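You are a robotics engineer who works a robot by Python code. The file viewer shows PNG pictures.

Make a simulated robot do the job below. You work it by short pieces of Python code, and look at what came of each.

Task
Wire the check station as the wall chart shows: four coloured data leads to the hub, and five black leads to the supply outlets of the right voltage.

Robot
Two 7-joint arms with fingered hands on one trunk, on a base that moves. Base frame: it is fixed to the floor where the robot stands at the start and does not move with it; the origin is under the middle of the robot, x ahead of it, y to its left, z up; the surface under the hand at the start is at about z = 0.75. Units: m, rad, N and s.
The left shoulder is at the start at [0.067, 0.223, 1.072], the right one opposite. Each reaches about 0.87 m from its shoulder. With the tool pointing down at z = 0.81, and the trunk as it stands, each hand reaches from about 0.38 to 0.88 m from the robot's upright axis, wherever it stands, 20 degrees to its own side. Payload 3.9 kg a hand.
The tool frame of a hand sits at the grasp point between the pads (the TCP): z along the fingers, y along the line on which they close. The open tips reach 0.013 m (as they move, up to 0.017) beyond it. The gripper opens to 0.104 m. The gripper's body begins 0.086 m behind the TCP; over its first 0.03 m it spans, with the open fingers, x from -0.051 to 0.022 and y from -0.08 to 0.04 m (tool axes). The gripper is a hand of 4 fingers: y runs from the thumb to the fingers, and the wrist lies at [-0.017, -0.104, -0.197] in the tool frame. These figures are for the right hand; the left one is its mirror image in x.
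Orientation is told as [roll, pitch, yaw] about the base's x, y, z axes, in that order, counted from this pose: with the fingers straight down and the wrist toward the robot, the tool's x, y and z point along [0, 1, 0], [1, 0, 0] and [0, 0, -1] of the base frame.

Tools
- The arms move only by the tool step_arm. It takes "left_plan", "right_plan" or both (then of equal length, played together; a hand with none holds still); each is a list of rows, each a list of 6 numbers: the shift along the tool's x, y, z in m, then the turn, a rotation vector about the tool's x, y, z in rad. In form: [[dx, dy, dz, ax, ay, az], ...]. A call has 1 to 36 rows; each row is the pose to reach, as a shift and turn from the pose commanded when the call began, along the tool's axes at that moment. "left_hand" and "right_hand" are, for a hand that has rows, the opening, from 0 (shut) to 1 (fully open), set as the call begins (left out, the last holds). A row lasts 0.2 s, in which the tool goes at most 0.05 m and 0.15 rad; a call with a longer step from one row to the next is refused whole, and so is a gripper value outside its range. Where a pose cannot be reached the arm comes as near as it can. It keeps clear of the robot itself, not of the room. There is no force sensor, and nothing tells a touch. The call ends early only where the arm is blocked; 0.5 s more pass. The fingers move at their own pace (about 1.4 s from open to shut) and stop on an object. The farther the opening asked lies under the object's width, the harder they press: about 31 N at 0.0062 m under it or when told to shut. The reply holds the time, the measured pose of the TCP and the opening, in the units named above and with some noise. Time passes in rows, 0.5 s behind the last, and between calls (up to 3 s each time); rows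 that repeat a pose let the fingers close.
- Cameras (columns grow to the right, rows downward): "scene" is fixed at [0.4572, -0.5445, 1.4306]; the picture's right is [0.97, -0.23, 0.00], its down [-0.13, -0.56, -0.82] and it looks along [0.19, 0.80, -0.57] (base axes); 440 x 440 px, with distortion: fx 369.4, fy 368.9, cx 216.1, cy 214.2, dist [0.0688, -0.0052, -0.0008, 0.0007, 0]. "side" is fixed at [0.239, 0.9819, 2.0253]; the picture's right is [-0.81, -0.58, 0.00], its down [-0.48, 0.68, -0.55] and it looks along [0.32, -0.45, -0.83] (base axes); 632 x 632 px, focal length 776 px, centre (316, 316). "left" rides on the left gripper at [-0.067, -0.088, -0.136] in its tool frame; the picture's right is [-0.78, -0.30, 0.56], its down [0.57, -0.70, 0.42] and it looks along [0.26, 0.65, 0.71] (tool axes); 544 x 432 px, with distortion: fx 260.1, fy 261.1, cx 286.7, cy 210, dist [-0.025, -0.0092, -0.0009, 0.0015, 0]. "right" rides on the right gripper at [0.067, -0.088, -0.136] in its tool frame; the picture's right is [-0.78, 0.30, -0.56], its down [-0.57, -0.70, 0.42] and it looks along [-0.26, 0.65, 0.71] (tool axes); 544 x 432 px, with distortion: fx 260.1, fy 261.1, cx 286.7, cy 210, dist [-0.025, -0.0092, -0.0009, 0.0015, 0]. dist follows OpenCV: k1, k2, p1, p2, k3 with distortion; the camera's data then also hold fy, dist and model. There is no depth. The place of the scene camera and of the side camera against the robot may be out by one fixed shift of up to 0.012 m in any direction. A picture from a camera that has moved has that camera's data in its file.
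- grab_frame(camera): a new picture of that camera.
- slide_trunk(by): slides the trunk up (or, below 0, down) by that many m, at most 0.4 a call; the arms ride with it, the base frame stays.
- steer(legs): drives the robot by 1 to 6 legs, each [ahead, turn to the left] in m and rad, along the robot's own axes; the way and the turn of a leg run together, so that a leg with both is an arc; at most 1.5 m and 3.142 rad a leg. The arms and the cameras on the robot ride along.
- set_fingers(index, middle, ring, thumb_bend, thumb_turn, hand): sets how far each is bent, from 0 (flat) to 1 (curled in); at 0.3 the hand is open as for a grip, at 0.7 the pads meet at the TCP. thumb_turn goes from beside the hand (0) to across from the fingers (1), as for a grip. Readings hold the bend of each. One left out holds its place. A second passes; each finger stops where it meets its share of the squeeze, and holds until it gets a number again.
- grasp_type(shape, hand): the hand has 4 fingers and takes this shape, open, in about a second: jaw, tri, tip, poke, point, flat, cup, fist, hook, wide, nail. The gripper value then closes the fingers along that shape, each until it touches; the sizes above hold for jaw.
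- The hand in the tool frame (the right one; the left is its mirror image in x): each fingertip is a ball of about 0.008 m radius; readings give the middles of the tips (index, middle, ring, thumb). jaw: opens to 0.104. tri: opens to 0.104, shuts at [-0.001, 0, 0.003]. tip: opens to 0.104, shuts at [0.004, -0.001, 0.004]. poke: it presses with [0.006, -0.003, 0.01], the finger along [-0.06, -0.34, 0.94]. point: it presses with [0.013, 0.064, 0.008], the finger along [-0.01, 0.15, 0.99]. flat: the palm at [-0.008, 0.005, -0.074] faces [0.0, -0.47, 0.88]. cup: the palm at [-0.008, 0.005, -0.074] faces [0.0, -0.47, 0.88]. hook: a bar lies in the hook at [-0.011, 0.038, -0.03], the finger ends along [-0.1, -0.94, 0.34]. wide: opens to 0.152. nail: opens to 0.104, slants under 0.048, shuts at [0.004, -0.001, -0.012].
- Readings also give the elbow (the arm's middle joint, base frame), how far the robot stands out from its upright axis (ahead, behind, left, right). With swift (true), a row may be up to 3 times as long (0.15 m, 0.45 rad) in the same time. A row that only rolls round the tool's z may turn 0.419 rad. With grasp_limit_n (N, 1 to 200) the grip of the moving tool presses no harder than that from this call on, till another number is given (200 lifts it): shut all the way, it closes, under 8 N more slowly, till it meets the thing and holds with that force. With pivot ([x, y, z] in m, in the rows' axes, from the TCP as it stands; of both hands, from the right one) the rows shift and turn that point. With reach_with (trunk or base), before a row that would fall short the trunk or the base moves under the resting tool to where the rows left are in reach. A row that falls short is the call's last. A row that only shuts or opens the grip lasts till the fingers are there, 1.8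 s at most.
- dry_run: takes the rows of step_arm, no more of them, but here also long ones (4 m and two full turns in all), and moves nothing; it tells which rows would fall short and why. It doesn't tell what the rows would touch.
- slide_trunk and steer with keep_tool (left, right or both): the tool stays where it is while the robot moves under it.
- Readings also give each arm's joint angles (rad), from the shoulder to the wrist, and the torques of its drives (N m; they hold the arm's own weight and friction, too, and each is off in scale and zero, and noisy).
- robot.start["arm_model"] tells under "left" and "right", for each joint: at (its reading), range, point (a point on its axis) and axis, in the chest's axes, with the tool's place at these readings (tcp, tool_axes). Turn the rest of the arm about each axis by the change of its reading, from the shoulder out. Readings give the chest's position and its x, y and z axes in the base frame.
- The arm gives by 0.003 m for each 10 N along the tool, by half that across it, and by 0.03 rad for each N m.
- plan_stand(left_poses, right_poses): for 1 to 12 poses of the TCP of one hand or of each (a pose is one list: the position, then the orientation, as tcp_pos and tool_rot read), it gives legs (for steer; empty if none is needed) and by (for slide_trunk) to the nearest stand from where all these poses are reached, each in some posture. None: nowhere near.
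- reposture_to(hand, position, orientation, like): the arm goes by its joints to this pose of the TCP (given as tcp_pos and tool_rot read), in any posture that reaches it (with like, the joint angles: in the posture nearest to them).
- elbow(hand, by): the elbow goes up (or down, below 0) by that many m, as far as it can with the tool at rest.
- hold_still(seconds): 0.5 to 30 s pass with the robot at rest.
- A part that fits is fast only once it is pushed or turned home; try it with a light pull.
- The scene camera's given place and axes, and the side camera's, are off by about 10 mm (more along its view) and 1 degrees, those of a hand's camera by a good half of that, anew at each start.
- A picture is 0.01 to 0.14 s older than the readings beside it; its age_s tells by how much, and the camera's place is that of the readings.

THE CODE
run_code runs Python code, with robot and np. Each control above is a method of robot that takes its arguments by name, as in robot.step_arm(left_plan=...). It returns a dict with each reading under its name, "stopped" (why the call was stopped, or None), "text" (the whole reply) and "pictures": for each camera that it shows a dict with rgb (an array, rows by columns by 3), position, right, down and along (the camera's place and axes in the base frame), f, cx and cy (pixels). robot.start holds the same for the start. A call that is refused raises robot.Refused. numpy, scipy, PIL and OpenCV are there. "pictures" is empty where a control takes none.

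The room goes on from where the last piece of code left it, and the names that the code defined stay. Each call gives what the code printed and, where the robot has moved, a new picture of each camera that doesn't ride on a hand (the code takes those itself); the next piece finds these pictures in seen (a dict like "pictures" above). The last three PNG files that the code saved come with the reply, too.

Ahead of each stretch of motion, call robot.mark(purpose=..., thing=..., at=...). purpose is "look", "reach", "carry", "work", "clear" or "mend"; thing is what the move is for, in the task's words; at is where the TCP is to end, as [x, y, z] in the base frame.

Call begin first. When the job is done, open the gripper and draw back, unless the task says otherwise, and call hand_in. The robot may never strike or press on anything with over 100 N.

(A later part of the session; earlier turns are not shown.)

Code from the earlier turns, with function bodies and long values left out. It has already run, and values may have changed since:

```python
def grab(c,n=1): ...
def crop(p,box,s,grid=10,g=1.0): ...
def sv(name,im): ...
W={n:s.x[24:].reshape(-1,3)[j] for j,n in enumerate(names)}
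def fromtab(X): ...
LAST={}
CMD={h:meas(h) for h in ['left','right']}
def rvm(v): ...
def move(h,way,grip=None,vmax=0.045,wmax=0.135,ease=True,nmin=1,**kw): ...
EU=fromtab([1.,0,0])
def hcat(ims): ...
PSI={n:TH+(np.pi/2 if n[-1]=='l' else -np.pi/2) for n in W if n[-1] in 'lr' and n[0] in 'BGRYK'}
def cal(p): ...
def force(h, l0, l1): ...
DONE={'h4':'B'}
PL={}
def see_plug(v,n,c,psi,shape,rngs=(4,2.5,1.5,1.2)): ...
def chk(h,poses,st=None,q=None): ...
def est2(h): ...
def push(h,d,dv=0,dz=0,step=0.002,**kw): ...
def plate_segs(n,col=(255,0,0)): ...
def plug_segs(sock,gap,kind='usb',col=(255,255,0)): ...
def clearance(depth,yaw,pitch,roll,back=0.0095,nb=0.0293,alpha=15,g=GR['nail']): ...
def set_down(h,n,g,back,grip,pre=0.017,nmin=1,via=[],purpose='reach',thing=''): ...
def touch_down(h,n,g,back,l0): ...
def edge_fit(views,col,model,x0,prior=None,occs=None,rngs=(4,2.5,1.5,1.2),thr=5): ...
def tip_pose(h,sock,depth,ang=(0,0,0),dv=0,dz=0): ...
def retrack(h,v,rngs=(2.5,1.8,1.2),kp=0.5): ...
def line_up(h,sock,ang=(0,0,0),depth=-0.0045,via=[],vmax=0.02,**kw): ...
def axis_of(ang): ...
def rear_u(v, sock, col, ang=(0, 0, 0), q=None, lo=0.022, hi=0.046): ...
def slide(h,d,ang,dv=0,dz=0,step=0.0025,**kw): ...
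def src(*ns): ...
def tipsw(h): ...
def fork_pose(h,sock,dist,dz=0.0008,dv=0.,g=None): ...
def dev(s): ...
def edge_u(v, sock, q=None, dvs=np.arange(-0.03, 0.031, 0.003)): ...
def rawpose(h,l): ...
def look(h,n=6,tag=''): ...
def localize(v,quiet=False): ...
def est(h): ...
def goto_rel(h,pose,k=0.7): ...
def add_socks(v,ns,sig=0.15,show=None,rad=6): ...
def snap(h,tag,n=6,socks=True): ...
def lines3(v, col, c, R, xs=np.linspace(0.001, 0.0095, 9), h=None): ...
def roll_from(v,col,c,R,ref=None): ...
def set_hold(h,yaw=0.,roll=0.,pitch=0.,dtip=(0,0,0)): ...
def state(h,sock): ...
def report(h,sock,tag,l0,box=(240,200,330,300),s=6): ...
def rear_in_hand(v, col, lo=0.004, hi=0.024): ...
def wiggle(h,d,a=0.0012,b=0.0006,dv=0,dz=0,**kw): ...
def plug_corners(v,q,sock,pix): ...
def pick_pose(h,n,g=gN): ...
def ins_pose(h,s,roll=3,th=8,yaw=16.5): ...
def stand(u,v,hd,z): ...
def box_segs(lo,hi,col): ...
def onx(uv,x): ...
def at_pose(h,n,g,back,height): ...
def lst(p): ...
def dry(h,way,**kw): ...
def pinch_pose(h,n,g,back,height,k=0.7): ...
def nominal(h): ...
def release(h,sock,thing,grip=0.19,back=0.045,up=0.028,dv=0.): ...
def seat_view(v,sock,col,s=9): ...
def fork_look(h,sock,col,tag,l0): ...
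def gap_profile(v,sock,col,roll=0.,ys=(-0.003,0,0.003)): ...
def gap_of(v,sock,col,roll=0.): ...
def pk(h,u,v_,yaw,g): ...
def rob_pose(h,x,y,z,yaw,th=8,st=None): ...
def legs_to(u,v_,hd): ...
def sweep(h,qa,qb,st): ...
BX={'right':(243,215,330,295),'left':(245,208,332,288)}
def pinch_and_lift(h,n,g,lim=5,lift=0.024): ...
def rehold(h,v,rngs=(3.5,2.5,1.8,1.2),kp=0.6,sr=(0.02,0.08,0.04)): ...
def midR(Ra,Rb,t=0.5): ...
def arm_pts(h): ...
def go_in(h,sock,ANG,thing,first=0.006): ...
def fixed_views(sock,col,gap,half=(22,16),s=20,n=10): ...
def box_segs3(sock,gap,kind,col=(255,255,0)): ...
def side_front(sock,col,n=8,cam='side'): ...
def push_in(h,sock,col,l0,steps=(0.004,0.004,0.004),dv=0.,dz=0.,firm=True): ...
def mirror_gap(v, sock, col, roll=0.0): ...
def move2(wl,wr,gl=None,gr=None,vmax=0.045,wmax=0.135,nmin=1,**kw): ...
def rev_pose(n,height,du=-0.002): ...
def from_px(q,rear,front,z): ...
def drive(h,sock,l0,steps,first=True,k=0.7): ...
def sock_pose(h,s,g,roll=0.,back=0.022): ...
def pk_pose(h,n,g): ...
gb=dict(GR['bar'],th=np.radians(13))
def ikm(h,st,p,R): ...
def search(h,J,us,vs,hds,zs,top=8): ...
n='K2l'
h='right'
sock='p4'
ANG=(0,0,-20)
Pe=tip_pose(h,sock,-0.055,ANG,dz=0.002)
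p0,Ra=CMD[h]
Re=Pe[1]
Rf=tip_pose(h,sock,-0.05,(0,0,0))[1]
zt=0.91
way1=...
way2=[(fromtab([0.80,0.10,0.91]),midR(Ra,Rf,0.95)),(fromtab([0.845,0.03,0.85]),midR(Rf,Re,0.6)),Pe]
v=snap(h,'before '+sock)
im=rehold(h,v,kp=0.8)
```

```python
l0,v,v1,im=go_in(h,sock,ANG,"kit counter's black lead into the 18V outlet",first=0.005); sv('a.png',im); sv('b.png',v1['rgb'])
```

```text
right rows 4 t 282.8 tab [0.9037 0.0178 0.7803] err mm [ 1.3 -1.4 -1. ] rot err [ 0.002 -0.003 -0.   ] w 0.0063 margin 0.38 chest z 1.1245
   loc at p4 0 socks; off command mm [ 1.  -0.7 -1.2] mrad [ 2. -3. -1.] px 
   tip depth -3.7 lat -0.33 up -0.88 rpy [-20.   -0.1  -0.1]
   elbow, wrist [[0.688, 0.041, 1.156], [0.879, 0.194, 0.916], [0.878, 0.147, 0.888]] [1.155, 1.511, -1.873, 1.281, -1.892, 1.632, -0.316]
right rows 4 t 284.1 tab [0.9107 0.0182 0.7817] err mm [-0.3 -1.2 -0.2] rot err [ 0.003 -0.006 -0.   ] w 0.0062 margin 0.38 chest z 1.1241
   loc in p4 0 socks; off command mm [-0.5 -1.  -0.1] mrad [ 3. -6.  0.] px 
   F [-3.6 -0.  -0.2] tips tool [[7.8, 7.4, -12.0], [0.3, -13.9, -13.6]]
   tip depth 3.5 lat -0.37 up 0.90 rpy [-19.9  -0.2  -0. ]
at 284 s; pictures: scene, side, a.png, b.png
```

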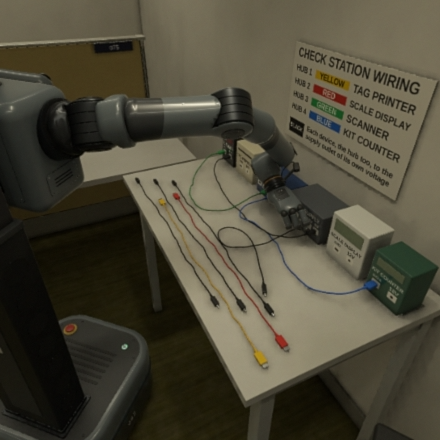

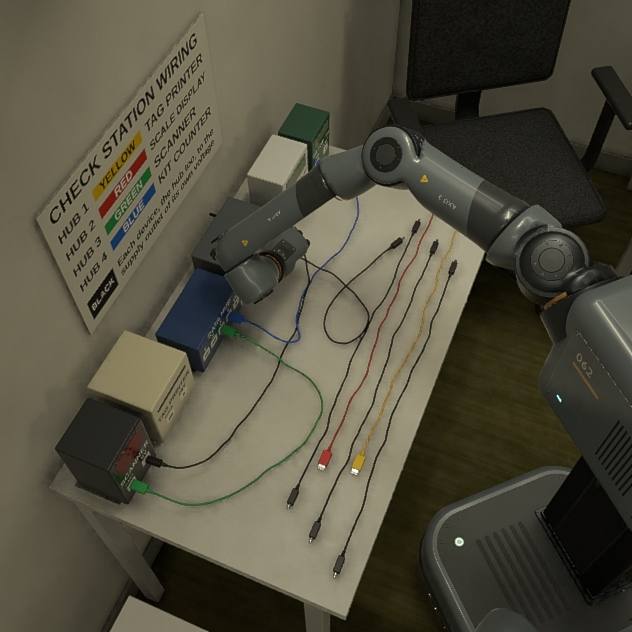

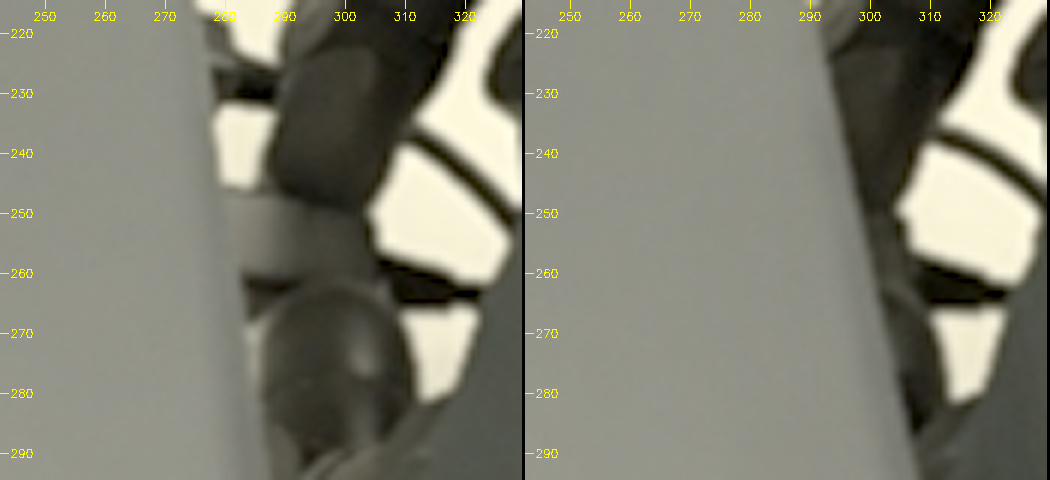

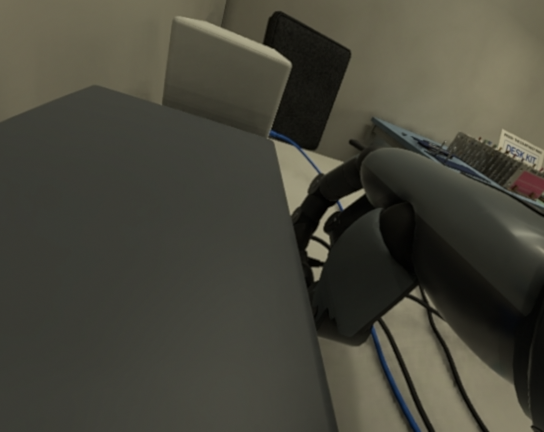

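```python
v1=drive(h,sock,l0,(0.004,0.004,0.004))
sv('a.png',crop(v1,BX[h],6,10,0.6))
```

```text
tip depth 3.5 lat -0.37 up 0.90 rpy [-19.9  -0.2  -0. ]
right rows 2 t 284.9 tab [0.9141 0.019  0.7807] err mm [-1.  -0.7 -0.5] rot err [ 0.001 -0.008 -0.   ] w 0.0044 margin 0.38 chest z 1.1231
   loc in p4 0 socks; off command mm [-1.3 -1.3 -0.8] mrad [ 1. -7. -0.] px 
   F [-7.   0.9  1.4] tips tool [[8.3, 8.0, -10.9], [-0.6, -13.0, -12.6]]
   tip depth 6.7 lat -0.38 up -0.40 rpy [-20.1  -0.3  -0.1]
right rows 2 t 285.6 tab [0.9167 0.0182 0.7814] err mm [-2.4 -1.8 -0.1] rot err [-0.001 -0.004  0.   ] w 0.0039 margin 0.38 chest z 1.1231
   loc in p4 0 socks; off command mm [-2.9 -1.4 -0.7] mrad [ 1. -5. -0.] px 
   F [-10.1   0.5   0.9] tips tool [[8.3, 8.0, -10.9], [-2.3, -12.2, -14.5]]
   tip depth 9.1 lat -0.29 up -0.10 rpy [-20.1  -0.2  -0. ]
right rows 2 t 286.5 tab [0.922  0.0187 0.781 ] err mm [-1.  -1.5 -0.6] rot err [ 0.001 -0.005  0.   ] w 0.0038 margin 0.39 chest z 1.1231
   loc in p4 0 socks; off command mm [-1.6 -1.3 -0.7] mrad [ 1. -5.  0.] px 
   F [-9.2  0.9  1.1] tips tool [[8.3, 8.0, -10.9], [-2.3, -12.2, -14.5]]
   tip depth 14.5 lat 0.01 up -0.01 rpy [-20.   -0.2  -0. ]
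at 287 s; pictures: scene, side, a.png
```

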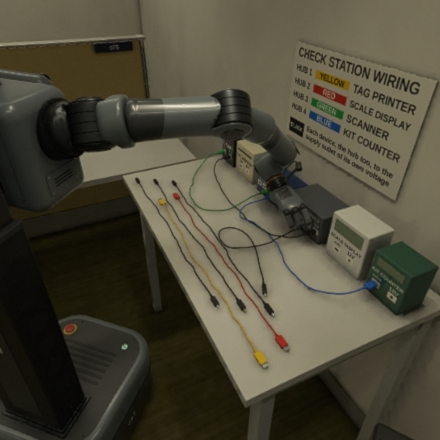

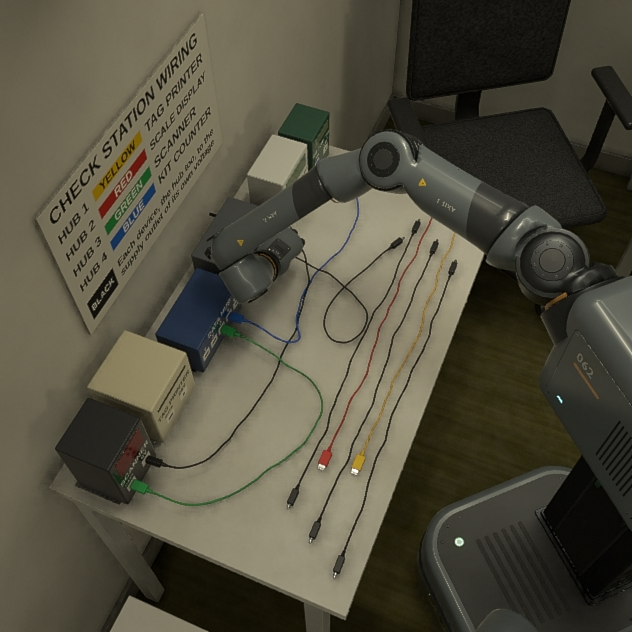

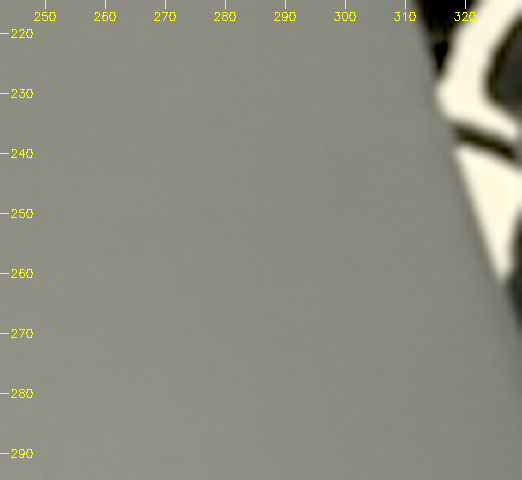

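```python
v1=drive(h,sock,l0,(0.003,),first=False)
```

```text
tip depth 14.5 lat 0.01 up -0.01 rpy [-20.   -0.2  -0. ]
right rows 2 t 287.4 tab [0.922  0.0193 0.7826] err mm [-4.1 -0.8  1. ] rot err [-0.001  0.     0.002] w 0.0037 margin 0.38 chest z 1.122
   loc in p4 0 socks; off command mm [-5.  -1.4  0. ] mrad [ 0. -1.  2.] px 
   F [-16.2   0.8  -0.7] tips tool [[8.3, 8.0, -10.9], [-3.7, -13.3, -14.1]]
   tip depth 14.0 lat 0.03 up 0.56 rpy [-20.1   0.    0.1]
at 287 s; pictures: scene, side
```

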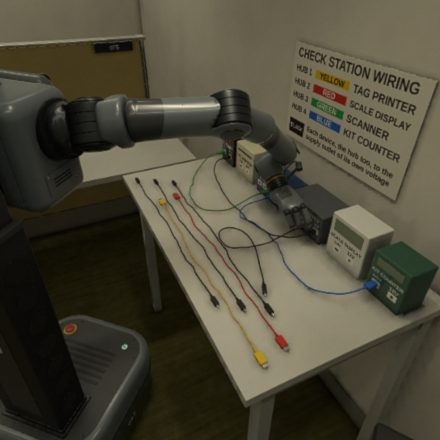

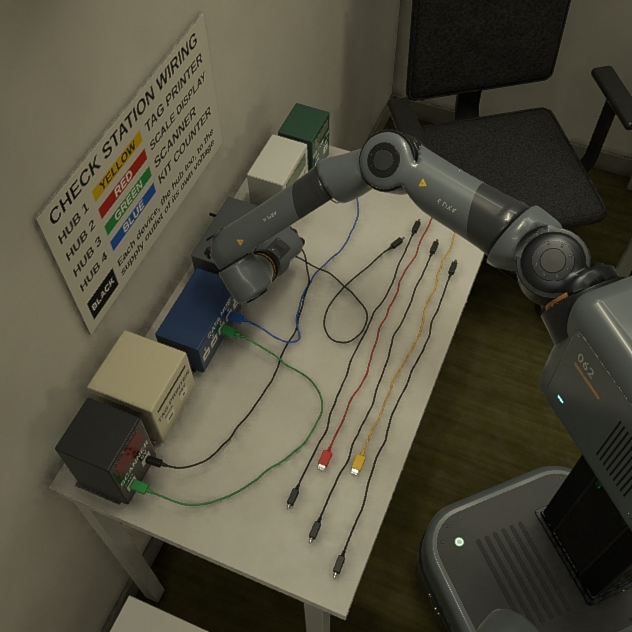

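```python
push(h,-0.0065,step=0.0033); print(force(h,l0,LAST))
DONE[sock]='K'
v=release(h,sock,"kit counter's black lead",grip=0.17,back=0.065,up=0.028,dv=0.01)
mirror_gap(v,sock,'K',-20); gap_of(v,sock,'K',-20); mirror_gap(v,'p5','K'); sv('a.png',seat_view(v,sock,'K')); sv('b.png',v['rgb'])
```

```text
right rows 2 t 288.0 tab [0.9216 0.0198 0.7824] err mm [ 2.  -0.3  0.8] rot err [ 0.001 -0.005  0.003] w 0.0038 margin 0.38 chest z 1.1239
[-1.7 -0.4  0.6]
right rows 1 t 289.5 tab [0.9218 0.0198 0.7804] err mm [ 2.2 -0.4 -1.2] rot err [ 0.002 -0.003  0.002] w 0.0189 margin 0.38 chest z 1.1239
right rows 6 t 291.1 tab [0.8564 0.0292 0.8083] err mm [ 1.8 -1.  -1.3] rot err [ 0.    -0.004  0.002] w 0.0189 margin 0.27 chest z 1.1239
    p2(x) [ 1.3 -0.7] | p3(x) [ 0.9 -0.1]
   loc after p4 0 socks; off command mm [ 0.9 -1.3 -1. ] mrad [ 1. -5.  2.] px 
   p4: front 0.9 mirror -0.5 view 9.0 deg -> gap 0.42
   p4 front 1.0 rear 27.6
   p5: front 1.1 mirror -0.7 view 9.0 deg -> gap 0.62
at 291 s; pictures: scene, side, a.png, b.png
```

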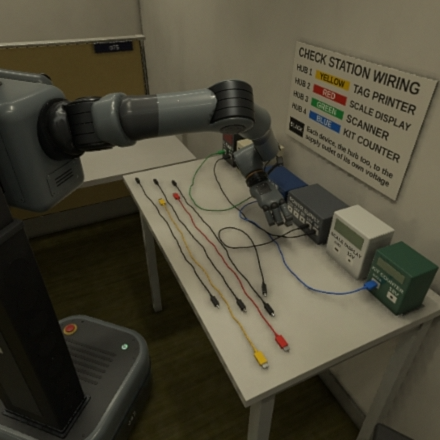

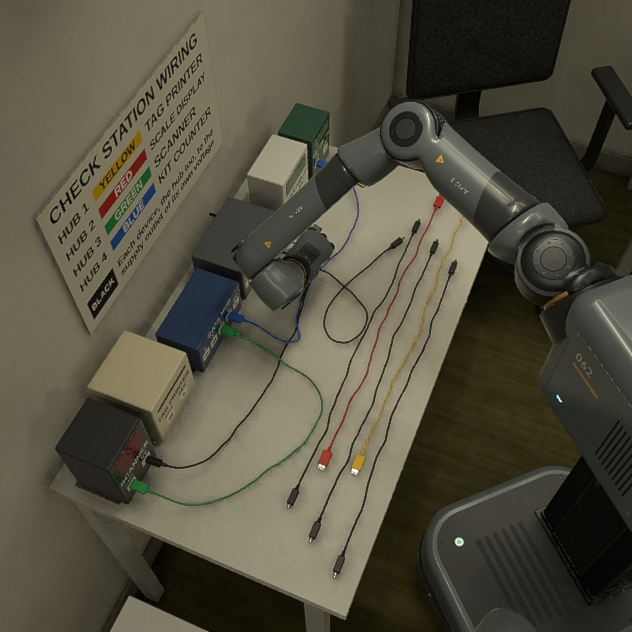

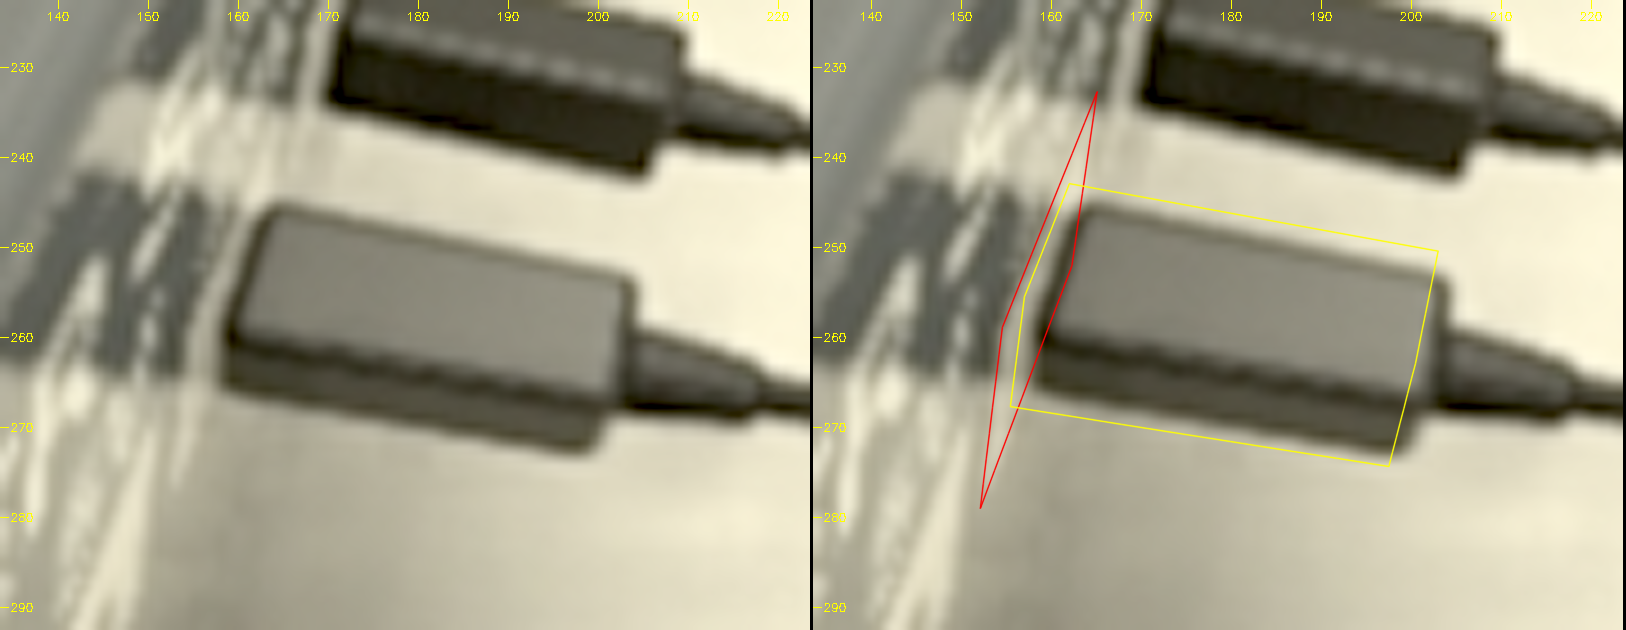

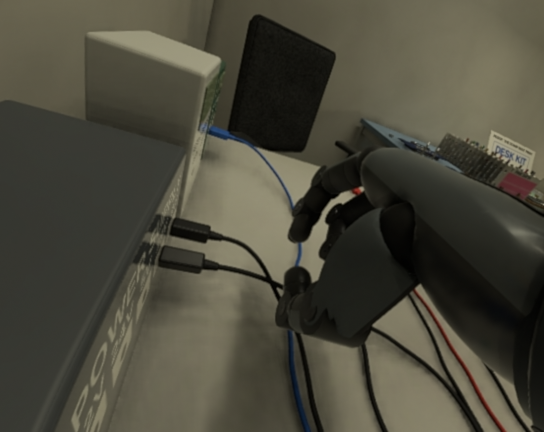

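```python
n='K3l'; g=gb; PL[n]=(W[n]+EU*0.003,PSI[n]); Pk=at_pose(h,n,g,0.009,0.028); p0,Ra=CMD[h]
way=[(fromtab([0.80,0.14,0.85]),midR(Ra,Pk[1],0.25)),(fromtab([0.71,0.40,0.82]),midR(Ra,Pk[1],0.85)),Pk]; print(chk(h,way))
robot.mark(purpose='reach',thing='black lead for the hub, left plug',at=lst(Pk[0]))
move(h,way,grip=0.2)
v=snap(h,'over '+n); c,psi,im=see_plug(v,n,*PL[n],'nail',rngs=(6,4,2.5,1.5,1.2)); sv('a.png',im); sv('b.png',v['rgb'])
```

```text
[0.15, 0.44, 0.59]
right rows 14 t 294.3 tab [0.6964 0.4642 0.7633] err mm [ 2.8 -0.8 -1.4] rot err [-0.003 -0.005 -0.   ] w 0.0208 margin 0.55 chest z 1.1244
    prD [-0.4  0.3] | prP [-0.3  0.3] | h1 [-0.2  0.1]
   loc over K3l 3 socks; off command mm [ 2.1 -0.9 -1.2] mrad [-2. -5. -0.] px 0.15
   plug K3l [0.6897 0.4757 0.7553] moved [-2.4  0.1] yaw 89.7 (64, 0.03, [-0.0, -0.3]) tips [[-11.0, -24.7, 22.2], [-8.4, 12.3, 20.1]]
at 294 s; pictures: scene, side, a.png, b.png
```

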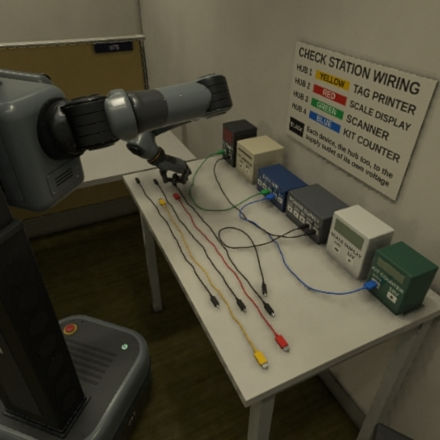

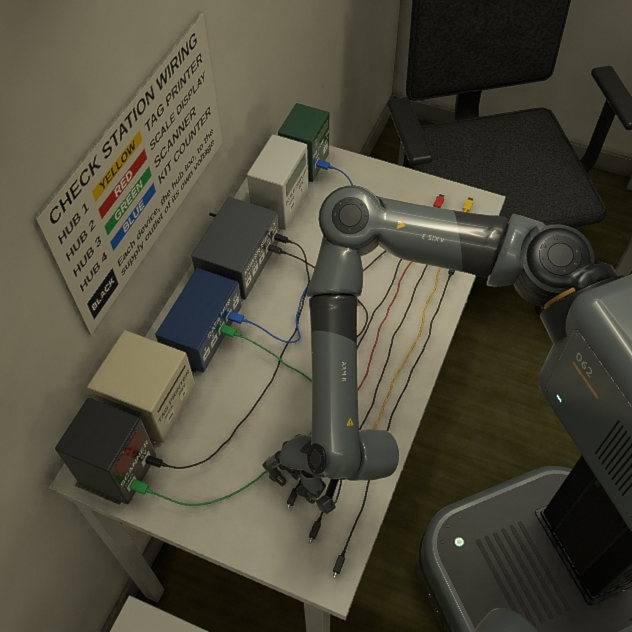

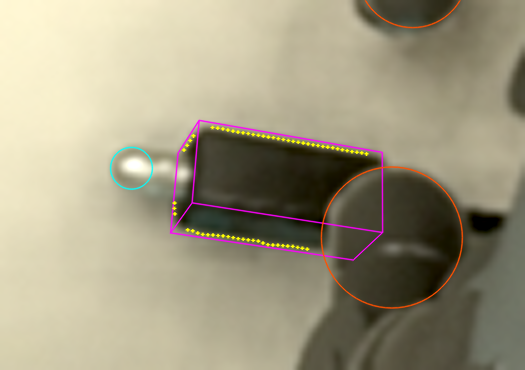

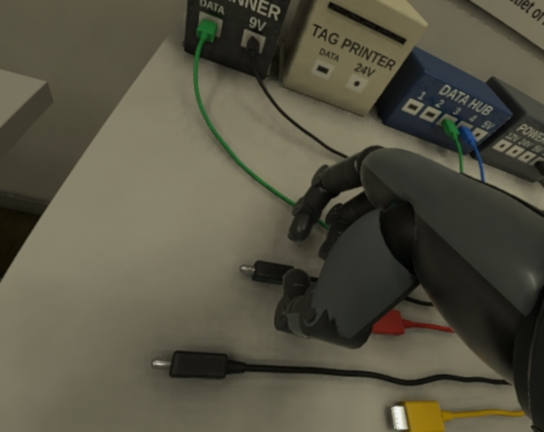

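```python
move(h,[pinch_pose(h,n,g,0.0085,0.02),pinch_pose(h,n,g,0.0085,g['press'])],vmax=0.008)
im=pinch_and_lift(h,n,g); sv('a.png',im)
sock='hP'; ANG=(0,0,25)
Pe=tip_pose(h,sock,-0.055,ANG,dz=0.002); p0,Ra=CMD[h]; Re=Pe[1]; Rf=tip_pose(h,sock,-0.05,(0,0,0))[1]
way=[(fromtab([0.76,0.42,0.84]),midR(Ra,Rf,0.35)),(fromtab([0.83,0.28,0.86]),midR(Ra,Rf,0.85)),(fromtab([0.848,0.185,0.825]),midR(Rf,Re,0.7)),Pe]
print(chk(h,way+[tip_pose(h,sock,0.014,ANG)])); dry(h,way)
```

```text
right rows 4 t 295.5 tab [0.69   0.465  0.7451] err mm [ 0.3 -1.2  0.7] rot err [ 0.    -0.001  0.004] w 0.0212 margin 0.52 chest z 1.1245
right rows 1 t 296.6 tab [0.6901 0.4654 0.7448] err mm [ 0.4 -0.7  0.4] rot err [ 0.    -0.001  0.004] w 0.0093 margin 0.52 chest z 1.1244
    prD [-0.2  0.5] | prP [-0.2  0.4] | h1 [-0.3  0.3]
   loc pinch K3l 3 socks; off command mm [ 1.  -0.6  0.1] mrad [ 2. -1.  3.] px 0.15
   plug K3l [0.6887 0.4754 0.7553] moved [-1.  -0.3] yaw 90.6 (45, 0.06, [0.8, -0.5]) tips [[-7.4, -12.5, 2.2], [-8.0, 13.6, 2.9]]
pinch K3l shift mm [-0.01 -0.    0.  ] rot deg [-0.1  0.2 -0. ] dim [ 0.3 -1. ] [(45, 0.06)] tip moved [-0.02 -0.03 -0.12]
right rows 4 t 297.8 tab [0.6916 0.4655 0.7672] err mm [ 1.9 -0.6 -1.2] rot err [ 0.    -0.002  0.002] w 0.0074 margin 0.56 chest z 1.1244
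    prD [-1.  0.] | prP [-0.8 -0. ]
   loc lift K3l 2 socks; off command mm [ 1.6 -1.2 -0.6] mrad [ 1. -2.  2.] px 0.05
lift K3l shift mm [ 0.19  0.19 -0.01] rot deg [-0.1  1.2  0.3] dim [ 0.2 -1.2] [(44, 0.05)] tip moved [ 0.12  0.35 -0.69]
   in hand: pinch moved [ 0.14  0.19 -0.02] tip turned [ 0.    0.23 -0.46] fit rpy [0.  1.  0.3]
   tips [[8.7, 9.2, -11.4], [0.3, -15.4, -14.0]] [[8.7, 9.2, -11.4], [0.5, -15.4, -13.2]]
[0.45, 0.29, 0.58, 0.78, 0.74]
dry: every row is in reach | right fingertips at the last pose, as now bent (base frame): [[0.797, 0.349, 0.789], [0.774, 0.347, 0.828], [0.754, 0.35, 0.835], [0.792, 0.371, 0.799]]
at 298 s; pictures: scene, side, a.png
```

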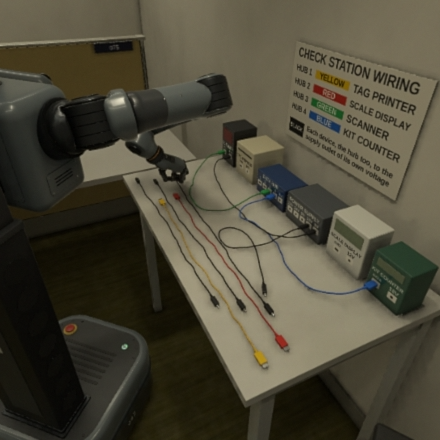

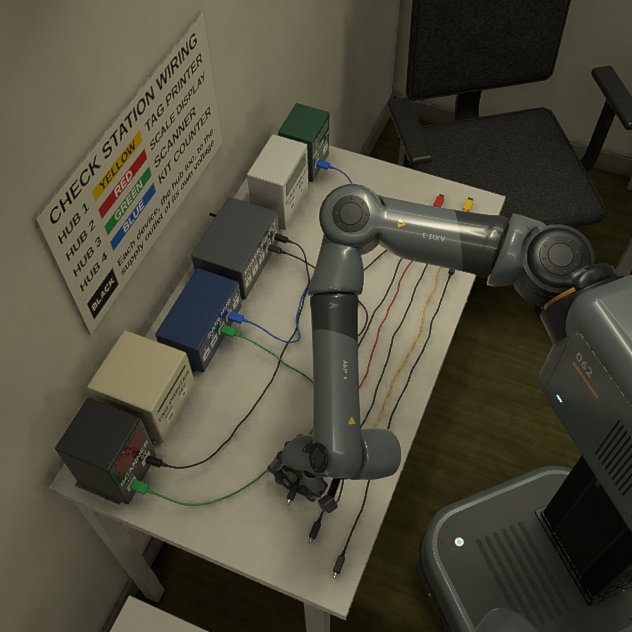

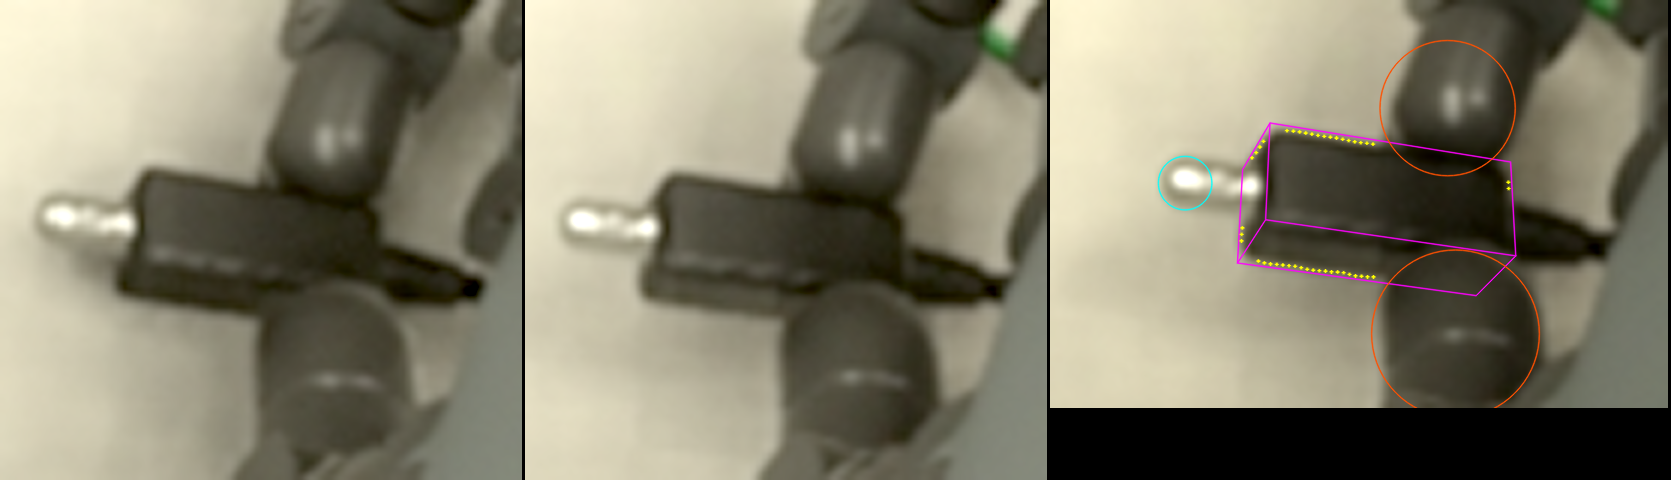

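```python
robot.mark(purpose='carry',thing="hub's black lead to the hub's 5V socket",at=lst(Pe[0]))
move(h,way,grip=0,grasp_limit_n=14,vmax=0.035)
v=snap(h,'before '+sock); im=rehold(h,v,kp=0.8); state(h,sock); sv('a.png',v['rgb']); sv('b.png',im)
```

```text
right rows 16 t 301.5 tab [0.8532 0.1751 0.7802] err mm [ 0.7 -1.  -1.1] rot err [ 0.002 -0.002 -0.003] w 0.0056 margin 0.78 chest z 1.1263
    hP [-1.4 -1.6] | p1 [-1.3 -1.4] | p2 [-1.3 -1.2] | p3(x) [-1.3 -0.8]
   loc before hP 3 socks; off command mm [ 0.5 -0.3 -1.2] mrad [ 1. -2. -2.] px 0.32
before hP shift mm [-0.19  0.27 -0.03] rot deg [-0.1 -0.5  0.2] dim [-0.1 -1.2] [(41, 0.07)] tip moved [-0.16  0.39  0.27]
   in hand: pinch moved [ 0.    0.47 -0.04] tip turned [ 0.   0.2 -0.4] fit rpy [0.  0.1 0.7]
   tip depth -54.7 lat -0.18 up 1.00 rpy [25.  -0.2 -0.2]
at 301 s; pictures: scene, side, a.png, b.png
```

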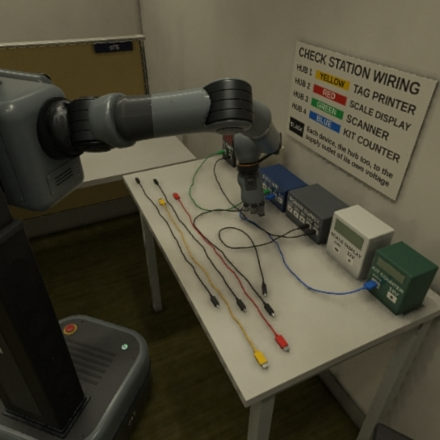

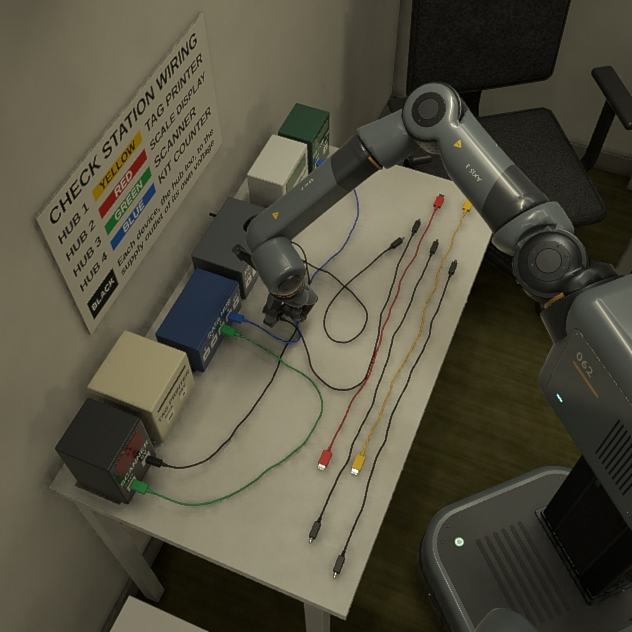

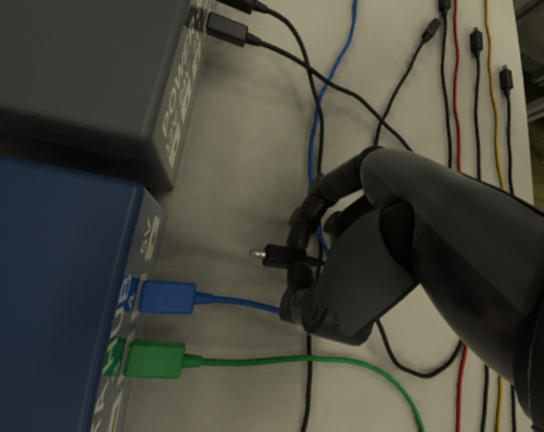

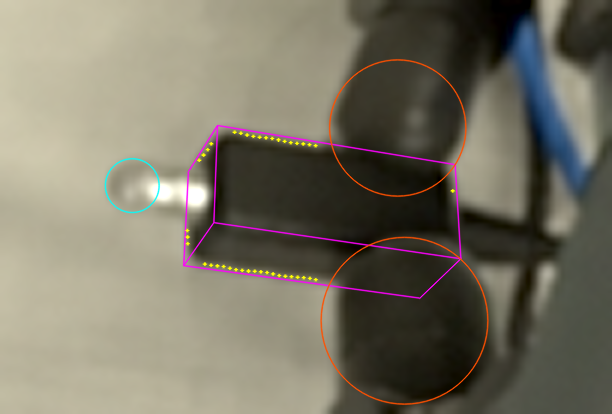

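```python
mirror_gap(v,'h4','B'); mirror_gap(v,'h3','G'); gap_of(v,'h4','B'); gap_of(v,'h3','G')
l0,v,v1,im=go_in(h,sock,ANG,"hub's black lead into the hub's 5V socket",first=0.005); sv('a.png',im); sv('b.png',v1['rgb'])
```

```text
h4: front 1.3 mirror -1.2 view 9.9 deg -> gap 0.81
   h3: front 1.3 mirror -1.3 view 9.9 deg -> gap 0.86
   h4 front 1.0 rear 28.6
   h3 front 1.2 rear 28.4
right rows 4 t 302.7 tab [0.9043 0.1758 0.7796] err mm [ 0.9 -0.2 -0.3] rot err [-0.001 -0.001 -0.002] w 0.0064 margin 0.83 chest z 1.1262
   loc at hP 0 socks; off command mm [ 0.5 -0.3 -0.5] mrad [-0. -1. -4.] px 
   tip depth -3.8 lat -0.23 up 0.18 rpy [25.  -0.  -0.1]
   elbow, wrist [[0.666, 0.001, 1.178], [0.875, 0.203, 0.998], [0.875, 0.19, 0.945]] [1.056, 1.684, -1.616, 1.433, -1.445, 1.18, -0.41]
right rows 4 t 304.0 tab [0.9113 0.174  0.7792] err mm [-0.9 -2.2 -0.6] rot err [-0.002 -0.003 -0.003] w 0.006 margin 0.82 chest z 1.1264
   loc in hP 0 socks; off command mm [-0.6 -2.3 -0.6] mrad [-1. -4. -4.] px 
   F [-3.8 -0.5 -0.9] tips tool [[7.4, 7.1, -11.8], [-0.7, -14.1, -13.9]]
   tip depth 3.8 lat -2.03 up 0.15 rpy [24.9 -0.2 -0.2]
at 304 s; pictures: scene, side, a.png, b.png
```

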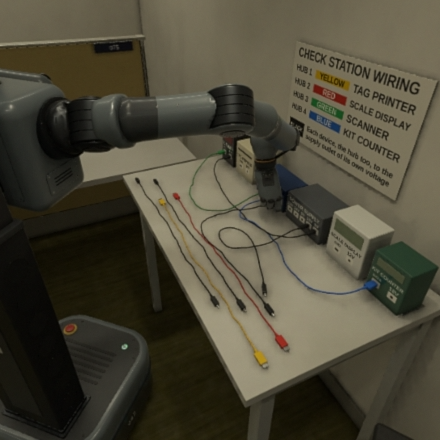

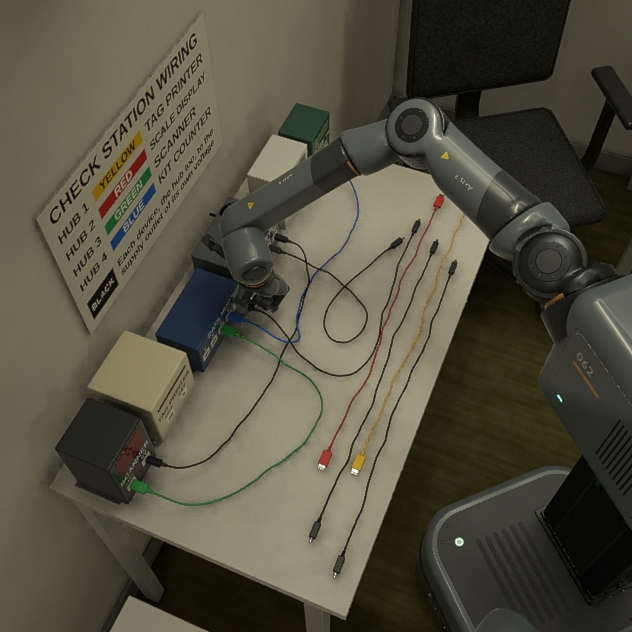

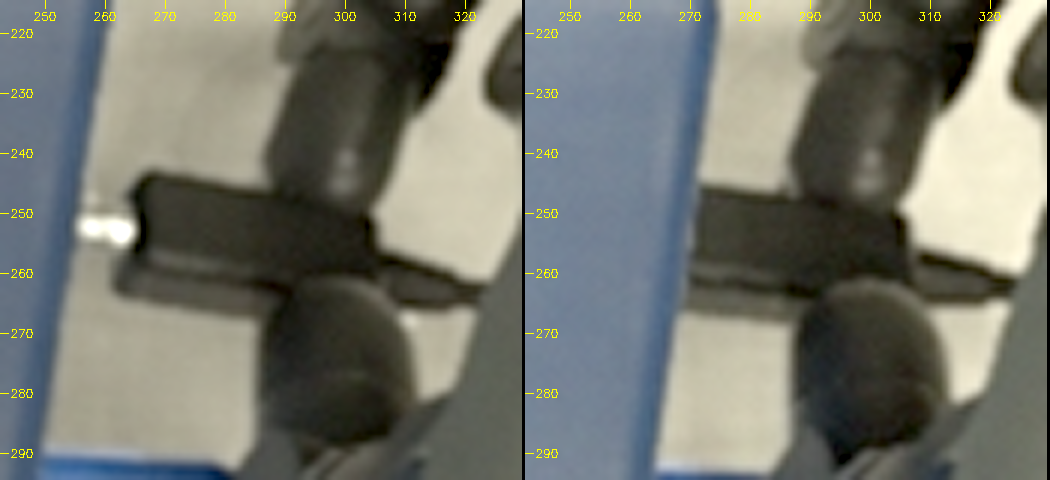

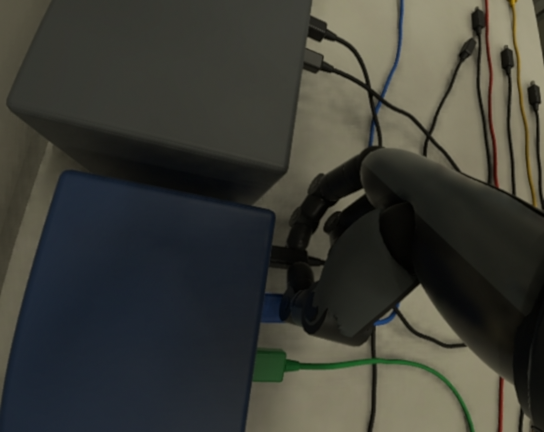

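```python
v1=drive(h,sock,l0,(0.004,0.004,0.004))
sv('a.png',crop(v1,BX[h],6,10,0.6))
```

```text
tip depth 3.8 lat -2.03 up 0.15 rpy [24.9 -0.2 -0.2]
right rows 2 t 304.7 tab [0.914  0.1763 0.7788] err mm [-2.1 -0.9 -0.9] rot err [-0.002 -0.003 -0.005] w 0.0037 margin 0.82 chest z 1.1264
   loc in hP 0 socks; off command mm [-1.6 -2.7  0.1] mrad [-1. -3. -6.] px 
   F [-5.8 -0.6 -0.3] tips tool [[8.5, 8.5, -11.0], [-1.8, -12.6, -14.0]]
   tip depth 6.9 lat -1.49 up 0.72 rpy [24.9 -0.1 -0.3]
right rows 2 t 305.5 tab [0.9165 0.1758 0.7785] err mm [-3.7 -2.4 -0.7] rot err [-0.003 -0.002 -0.009] w 0.0038 margin 0.82 chest z 1.1257
   loc in hP 0 socks; off command mm [-3.8 -2.  -0.7] mrad [-2. -3. -7.] px 
   F [-9.9 -1.9 -1. ] tips tool [[8.5, 8.5, -11.0], [-3.2, -12.1, -14.1]]
   tip depth 8.7 lat 0.13 up -0.67 rpy [24.9 -0.1 -0.3]
right rows 2 t 306.3 tab [0.92   0.176  0.7801] err mm [-4.1 -2.1  0.4] rot err [ 0.    -0.001 -0.006] w 0.0031 margin 0.81 chest z 1.1257
   loc in hP 0 socks; off command mm [-3.7 -2.1  0. ] mrad [-1. -1. -6.] px 
   F [-10.   -1.6  -2.2] tips tool [[8.5, 8.5, -11.0], [-3.2, -12.1, -14.1]]
   tip depth 12.8 lat -0.04 up 0.49 rpy [24.9  0.  -0.3]
at 306 s; pictures: scene, side, a.png
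```

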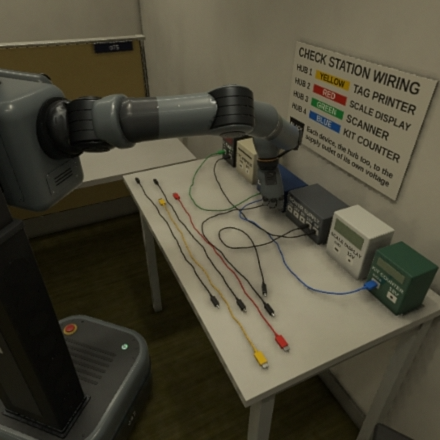

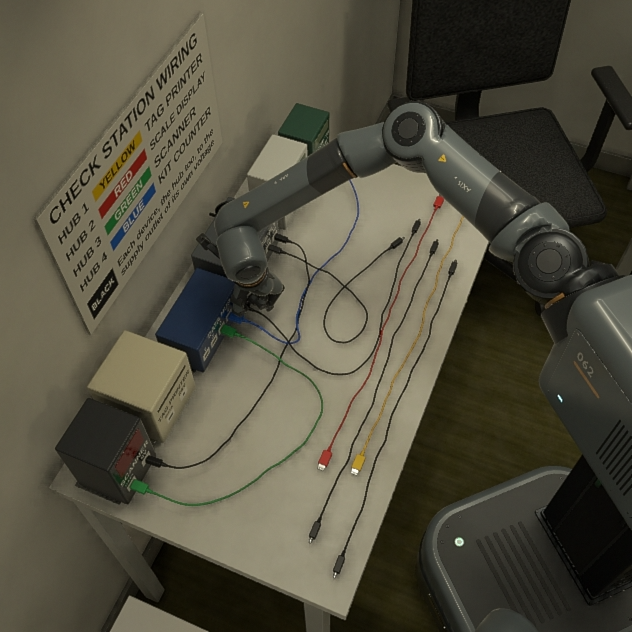

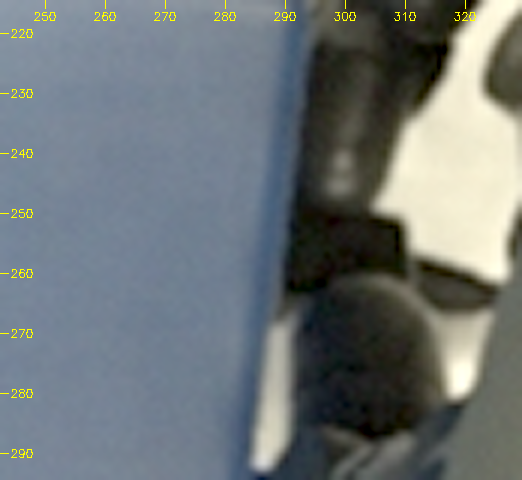

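```python
v1=drive(h,sock,l0,(0.0038,),first=False)
sv('a.png',crop(v1,BX[h],6,10,0.6))
```

```text
tip depth 12.8 lat -0.04 up 0.49 rpy [24.9  0.  -0.3]
right rows 2 t 306.8 tab [0.9202 0.1759 0.7802] err mm [-7.7 -2.2  0.9] rot err [-0.005  0.001 -0.006] w 0.0031 margin 0.81 chest z 1.1273
   loc in hP 0 socks; off command mm [-7.3 -2.1  1. ] mrad [-2.  0. -6.] px 
   F [-17.2  -1.1   0.6] tips tool [[8.5, 8.5, -11.0], [-3.2, -12.1, -14.1]]
   tip depth 13.0 lat 0.03 up 1.11 rpy [24.8  0.1 -0.3]
at 307 s; pictures: scene, side, a.png
```

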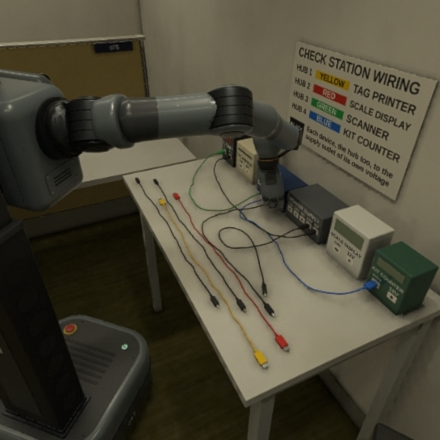

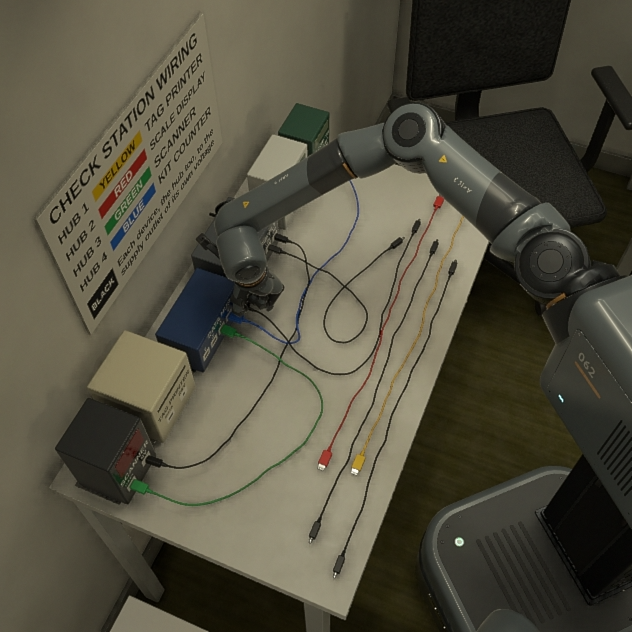

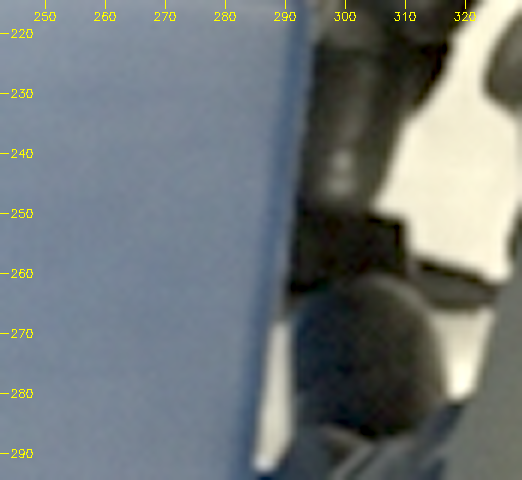

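```python
push(h,-0.0088,step=0.003); print(force(h,l0,LAST))
DONE[sock]='K'
v=release(h,sock,"hub's black lead",grip=0.16,back=0.065,up=0.03,dv=-0.012)
mirror_gap(v,sock,'K',25); gap_of(v,sock,'K',25); mirror_gap(v,'h4','B'); mirror_gap(v,'h3','G'); sv('a.png',seat_view(v,sock,'K')); sv('b.png',v['rgb'])
```

```text
right rows 3 t 307.7 tab [0.9203 0.1757 0.7803] err mm [ 1.1 -2.4  1. ] rot err [ 0.002 -0.009 -0.008] w 0.003 margin 0.82 chest z 1.1256
[ 1.2 -1.7  0.5]
right rows 1 t 309.2 tab [0.9206 0.1778 0.7791] err mm [ 1.4 -0.3 -0.2] rot err [ 0.004 -0.001  0.001] w 0.0202 margin 0.82 chest z 1.1255
right rows 6 t 310.8 tab [0.8556 0.1652 0.8101] err mm [ 1.5 -0.9  0.8] rot err [ 0.005 -0.002  0.003] w 0.0177 margin 0.7 chest z 1.1255
    p1 [ 0.1 -2. ] | p2 [ 0.3 -2.4]
   loc after hP 2 socks; off command mm [ 0.8 -0.2 -0.5] mrad [ 6. -1.  2.] px 0.35
   hP: front 1.2 mirror -0.4 view 7.7 deg -> gap 0.56
   hP front 1.4 rear 27.6
   h4: front 1.3 mirror -1.1 view 7.7 deg -> gap 0.86
   h3: front 1.2 mirror -1.1 view 7.7 deg -> gap 0.81
at 311 s; pictures: scene, side, a.png, b.png
```

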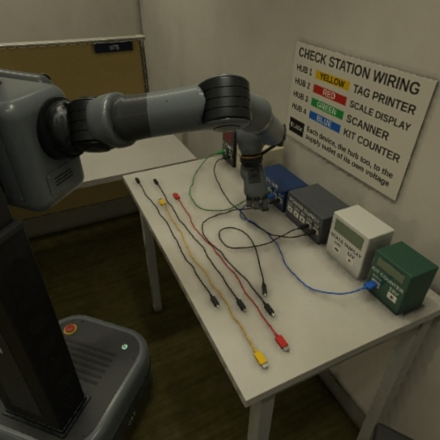

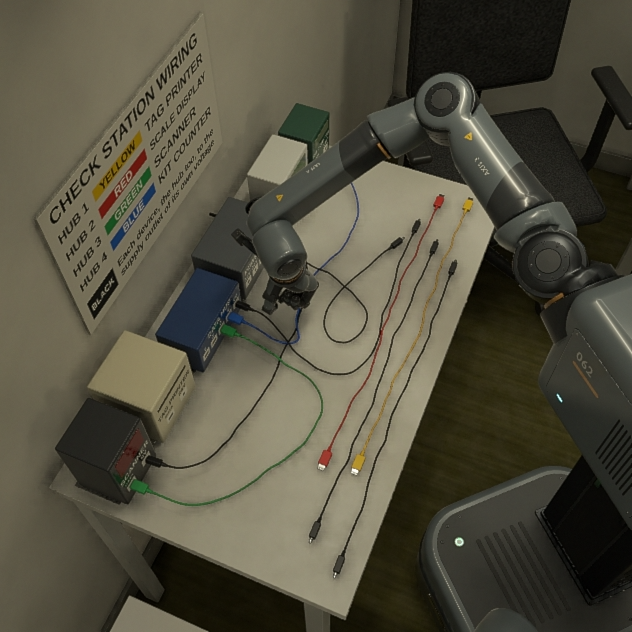

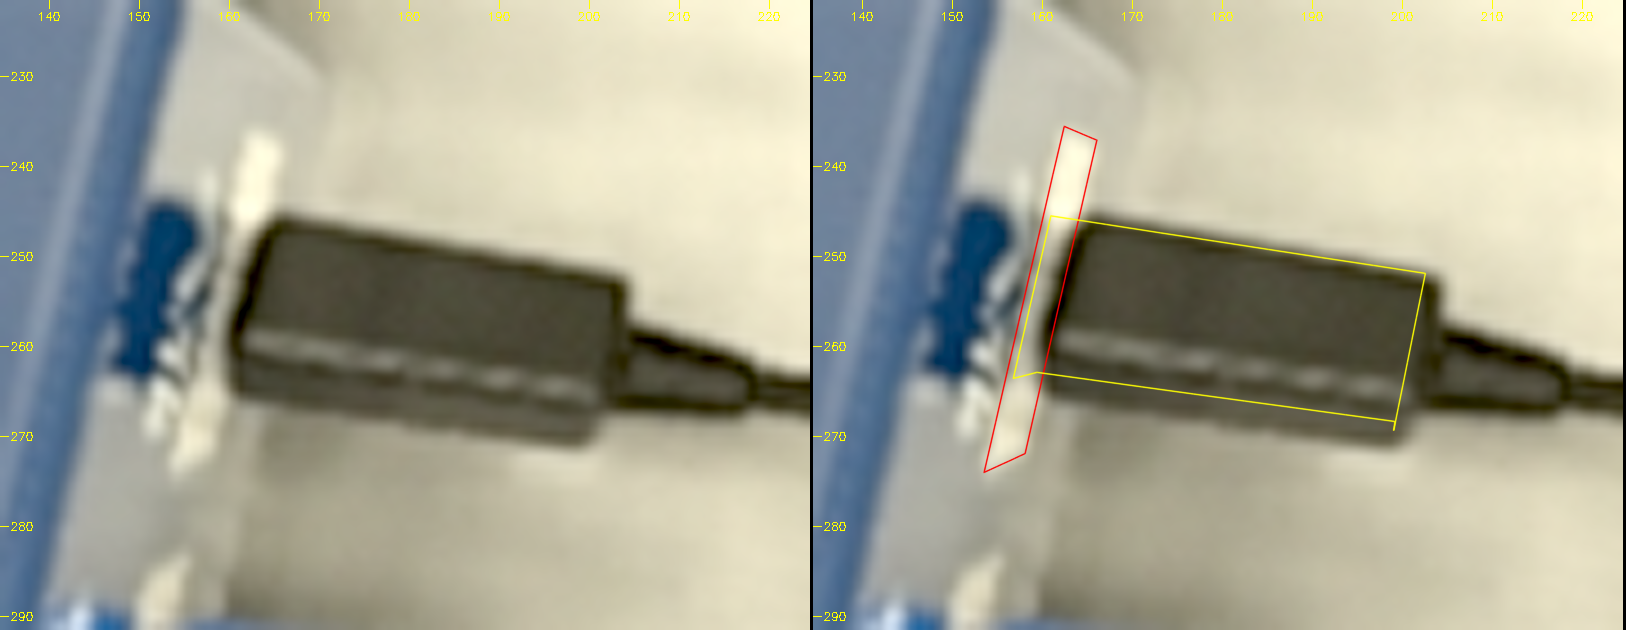

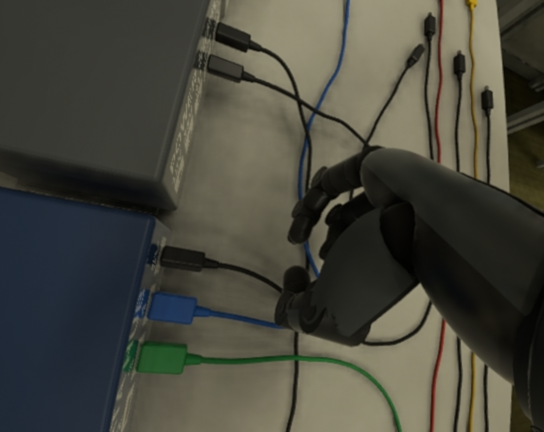

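```python
pc_=grab('scene',10); qc=cal(dict(pc_,cam='scene',hand=None)); ps=grab('side',10); qs=cal(dict(ps,cam='side',hand=None))
sv('a.png',hcat([crop(qc,(200,265,300,375),8,10,0.7),crop(qs,(375,185,485,295),8,10,0.7)]))
```

```text
at 311 s; pictures: a.png
```

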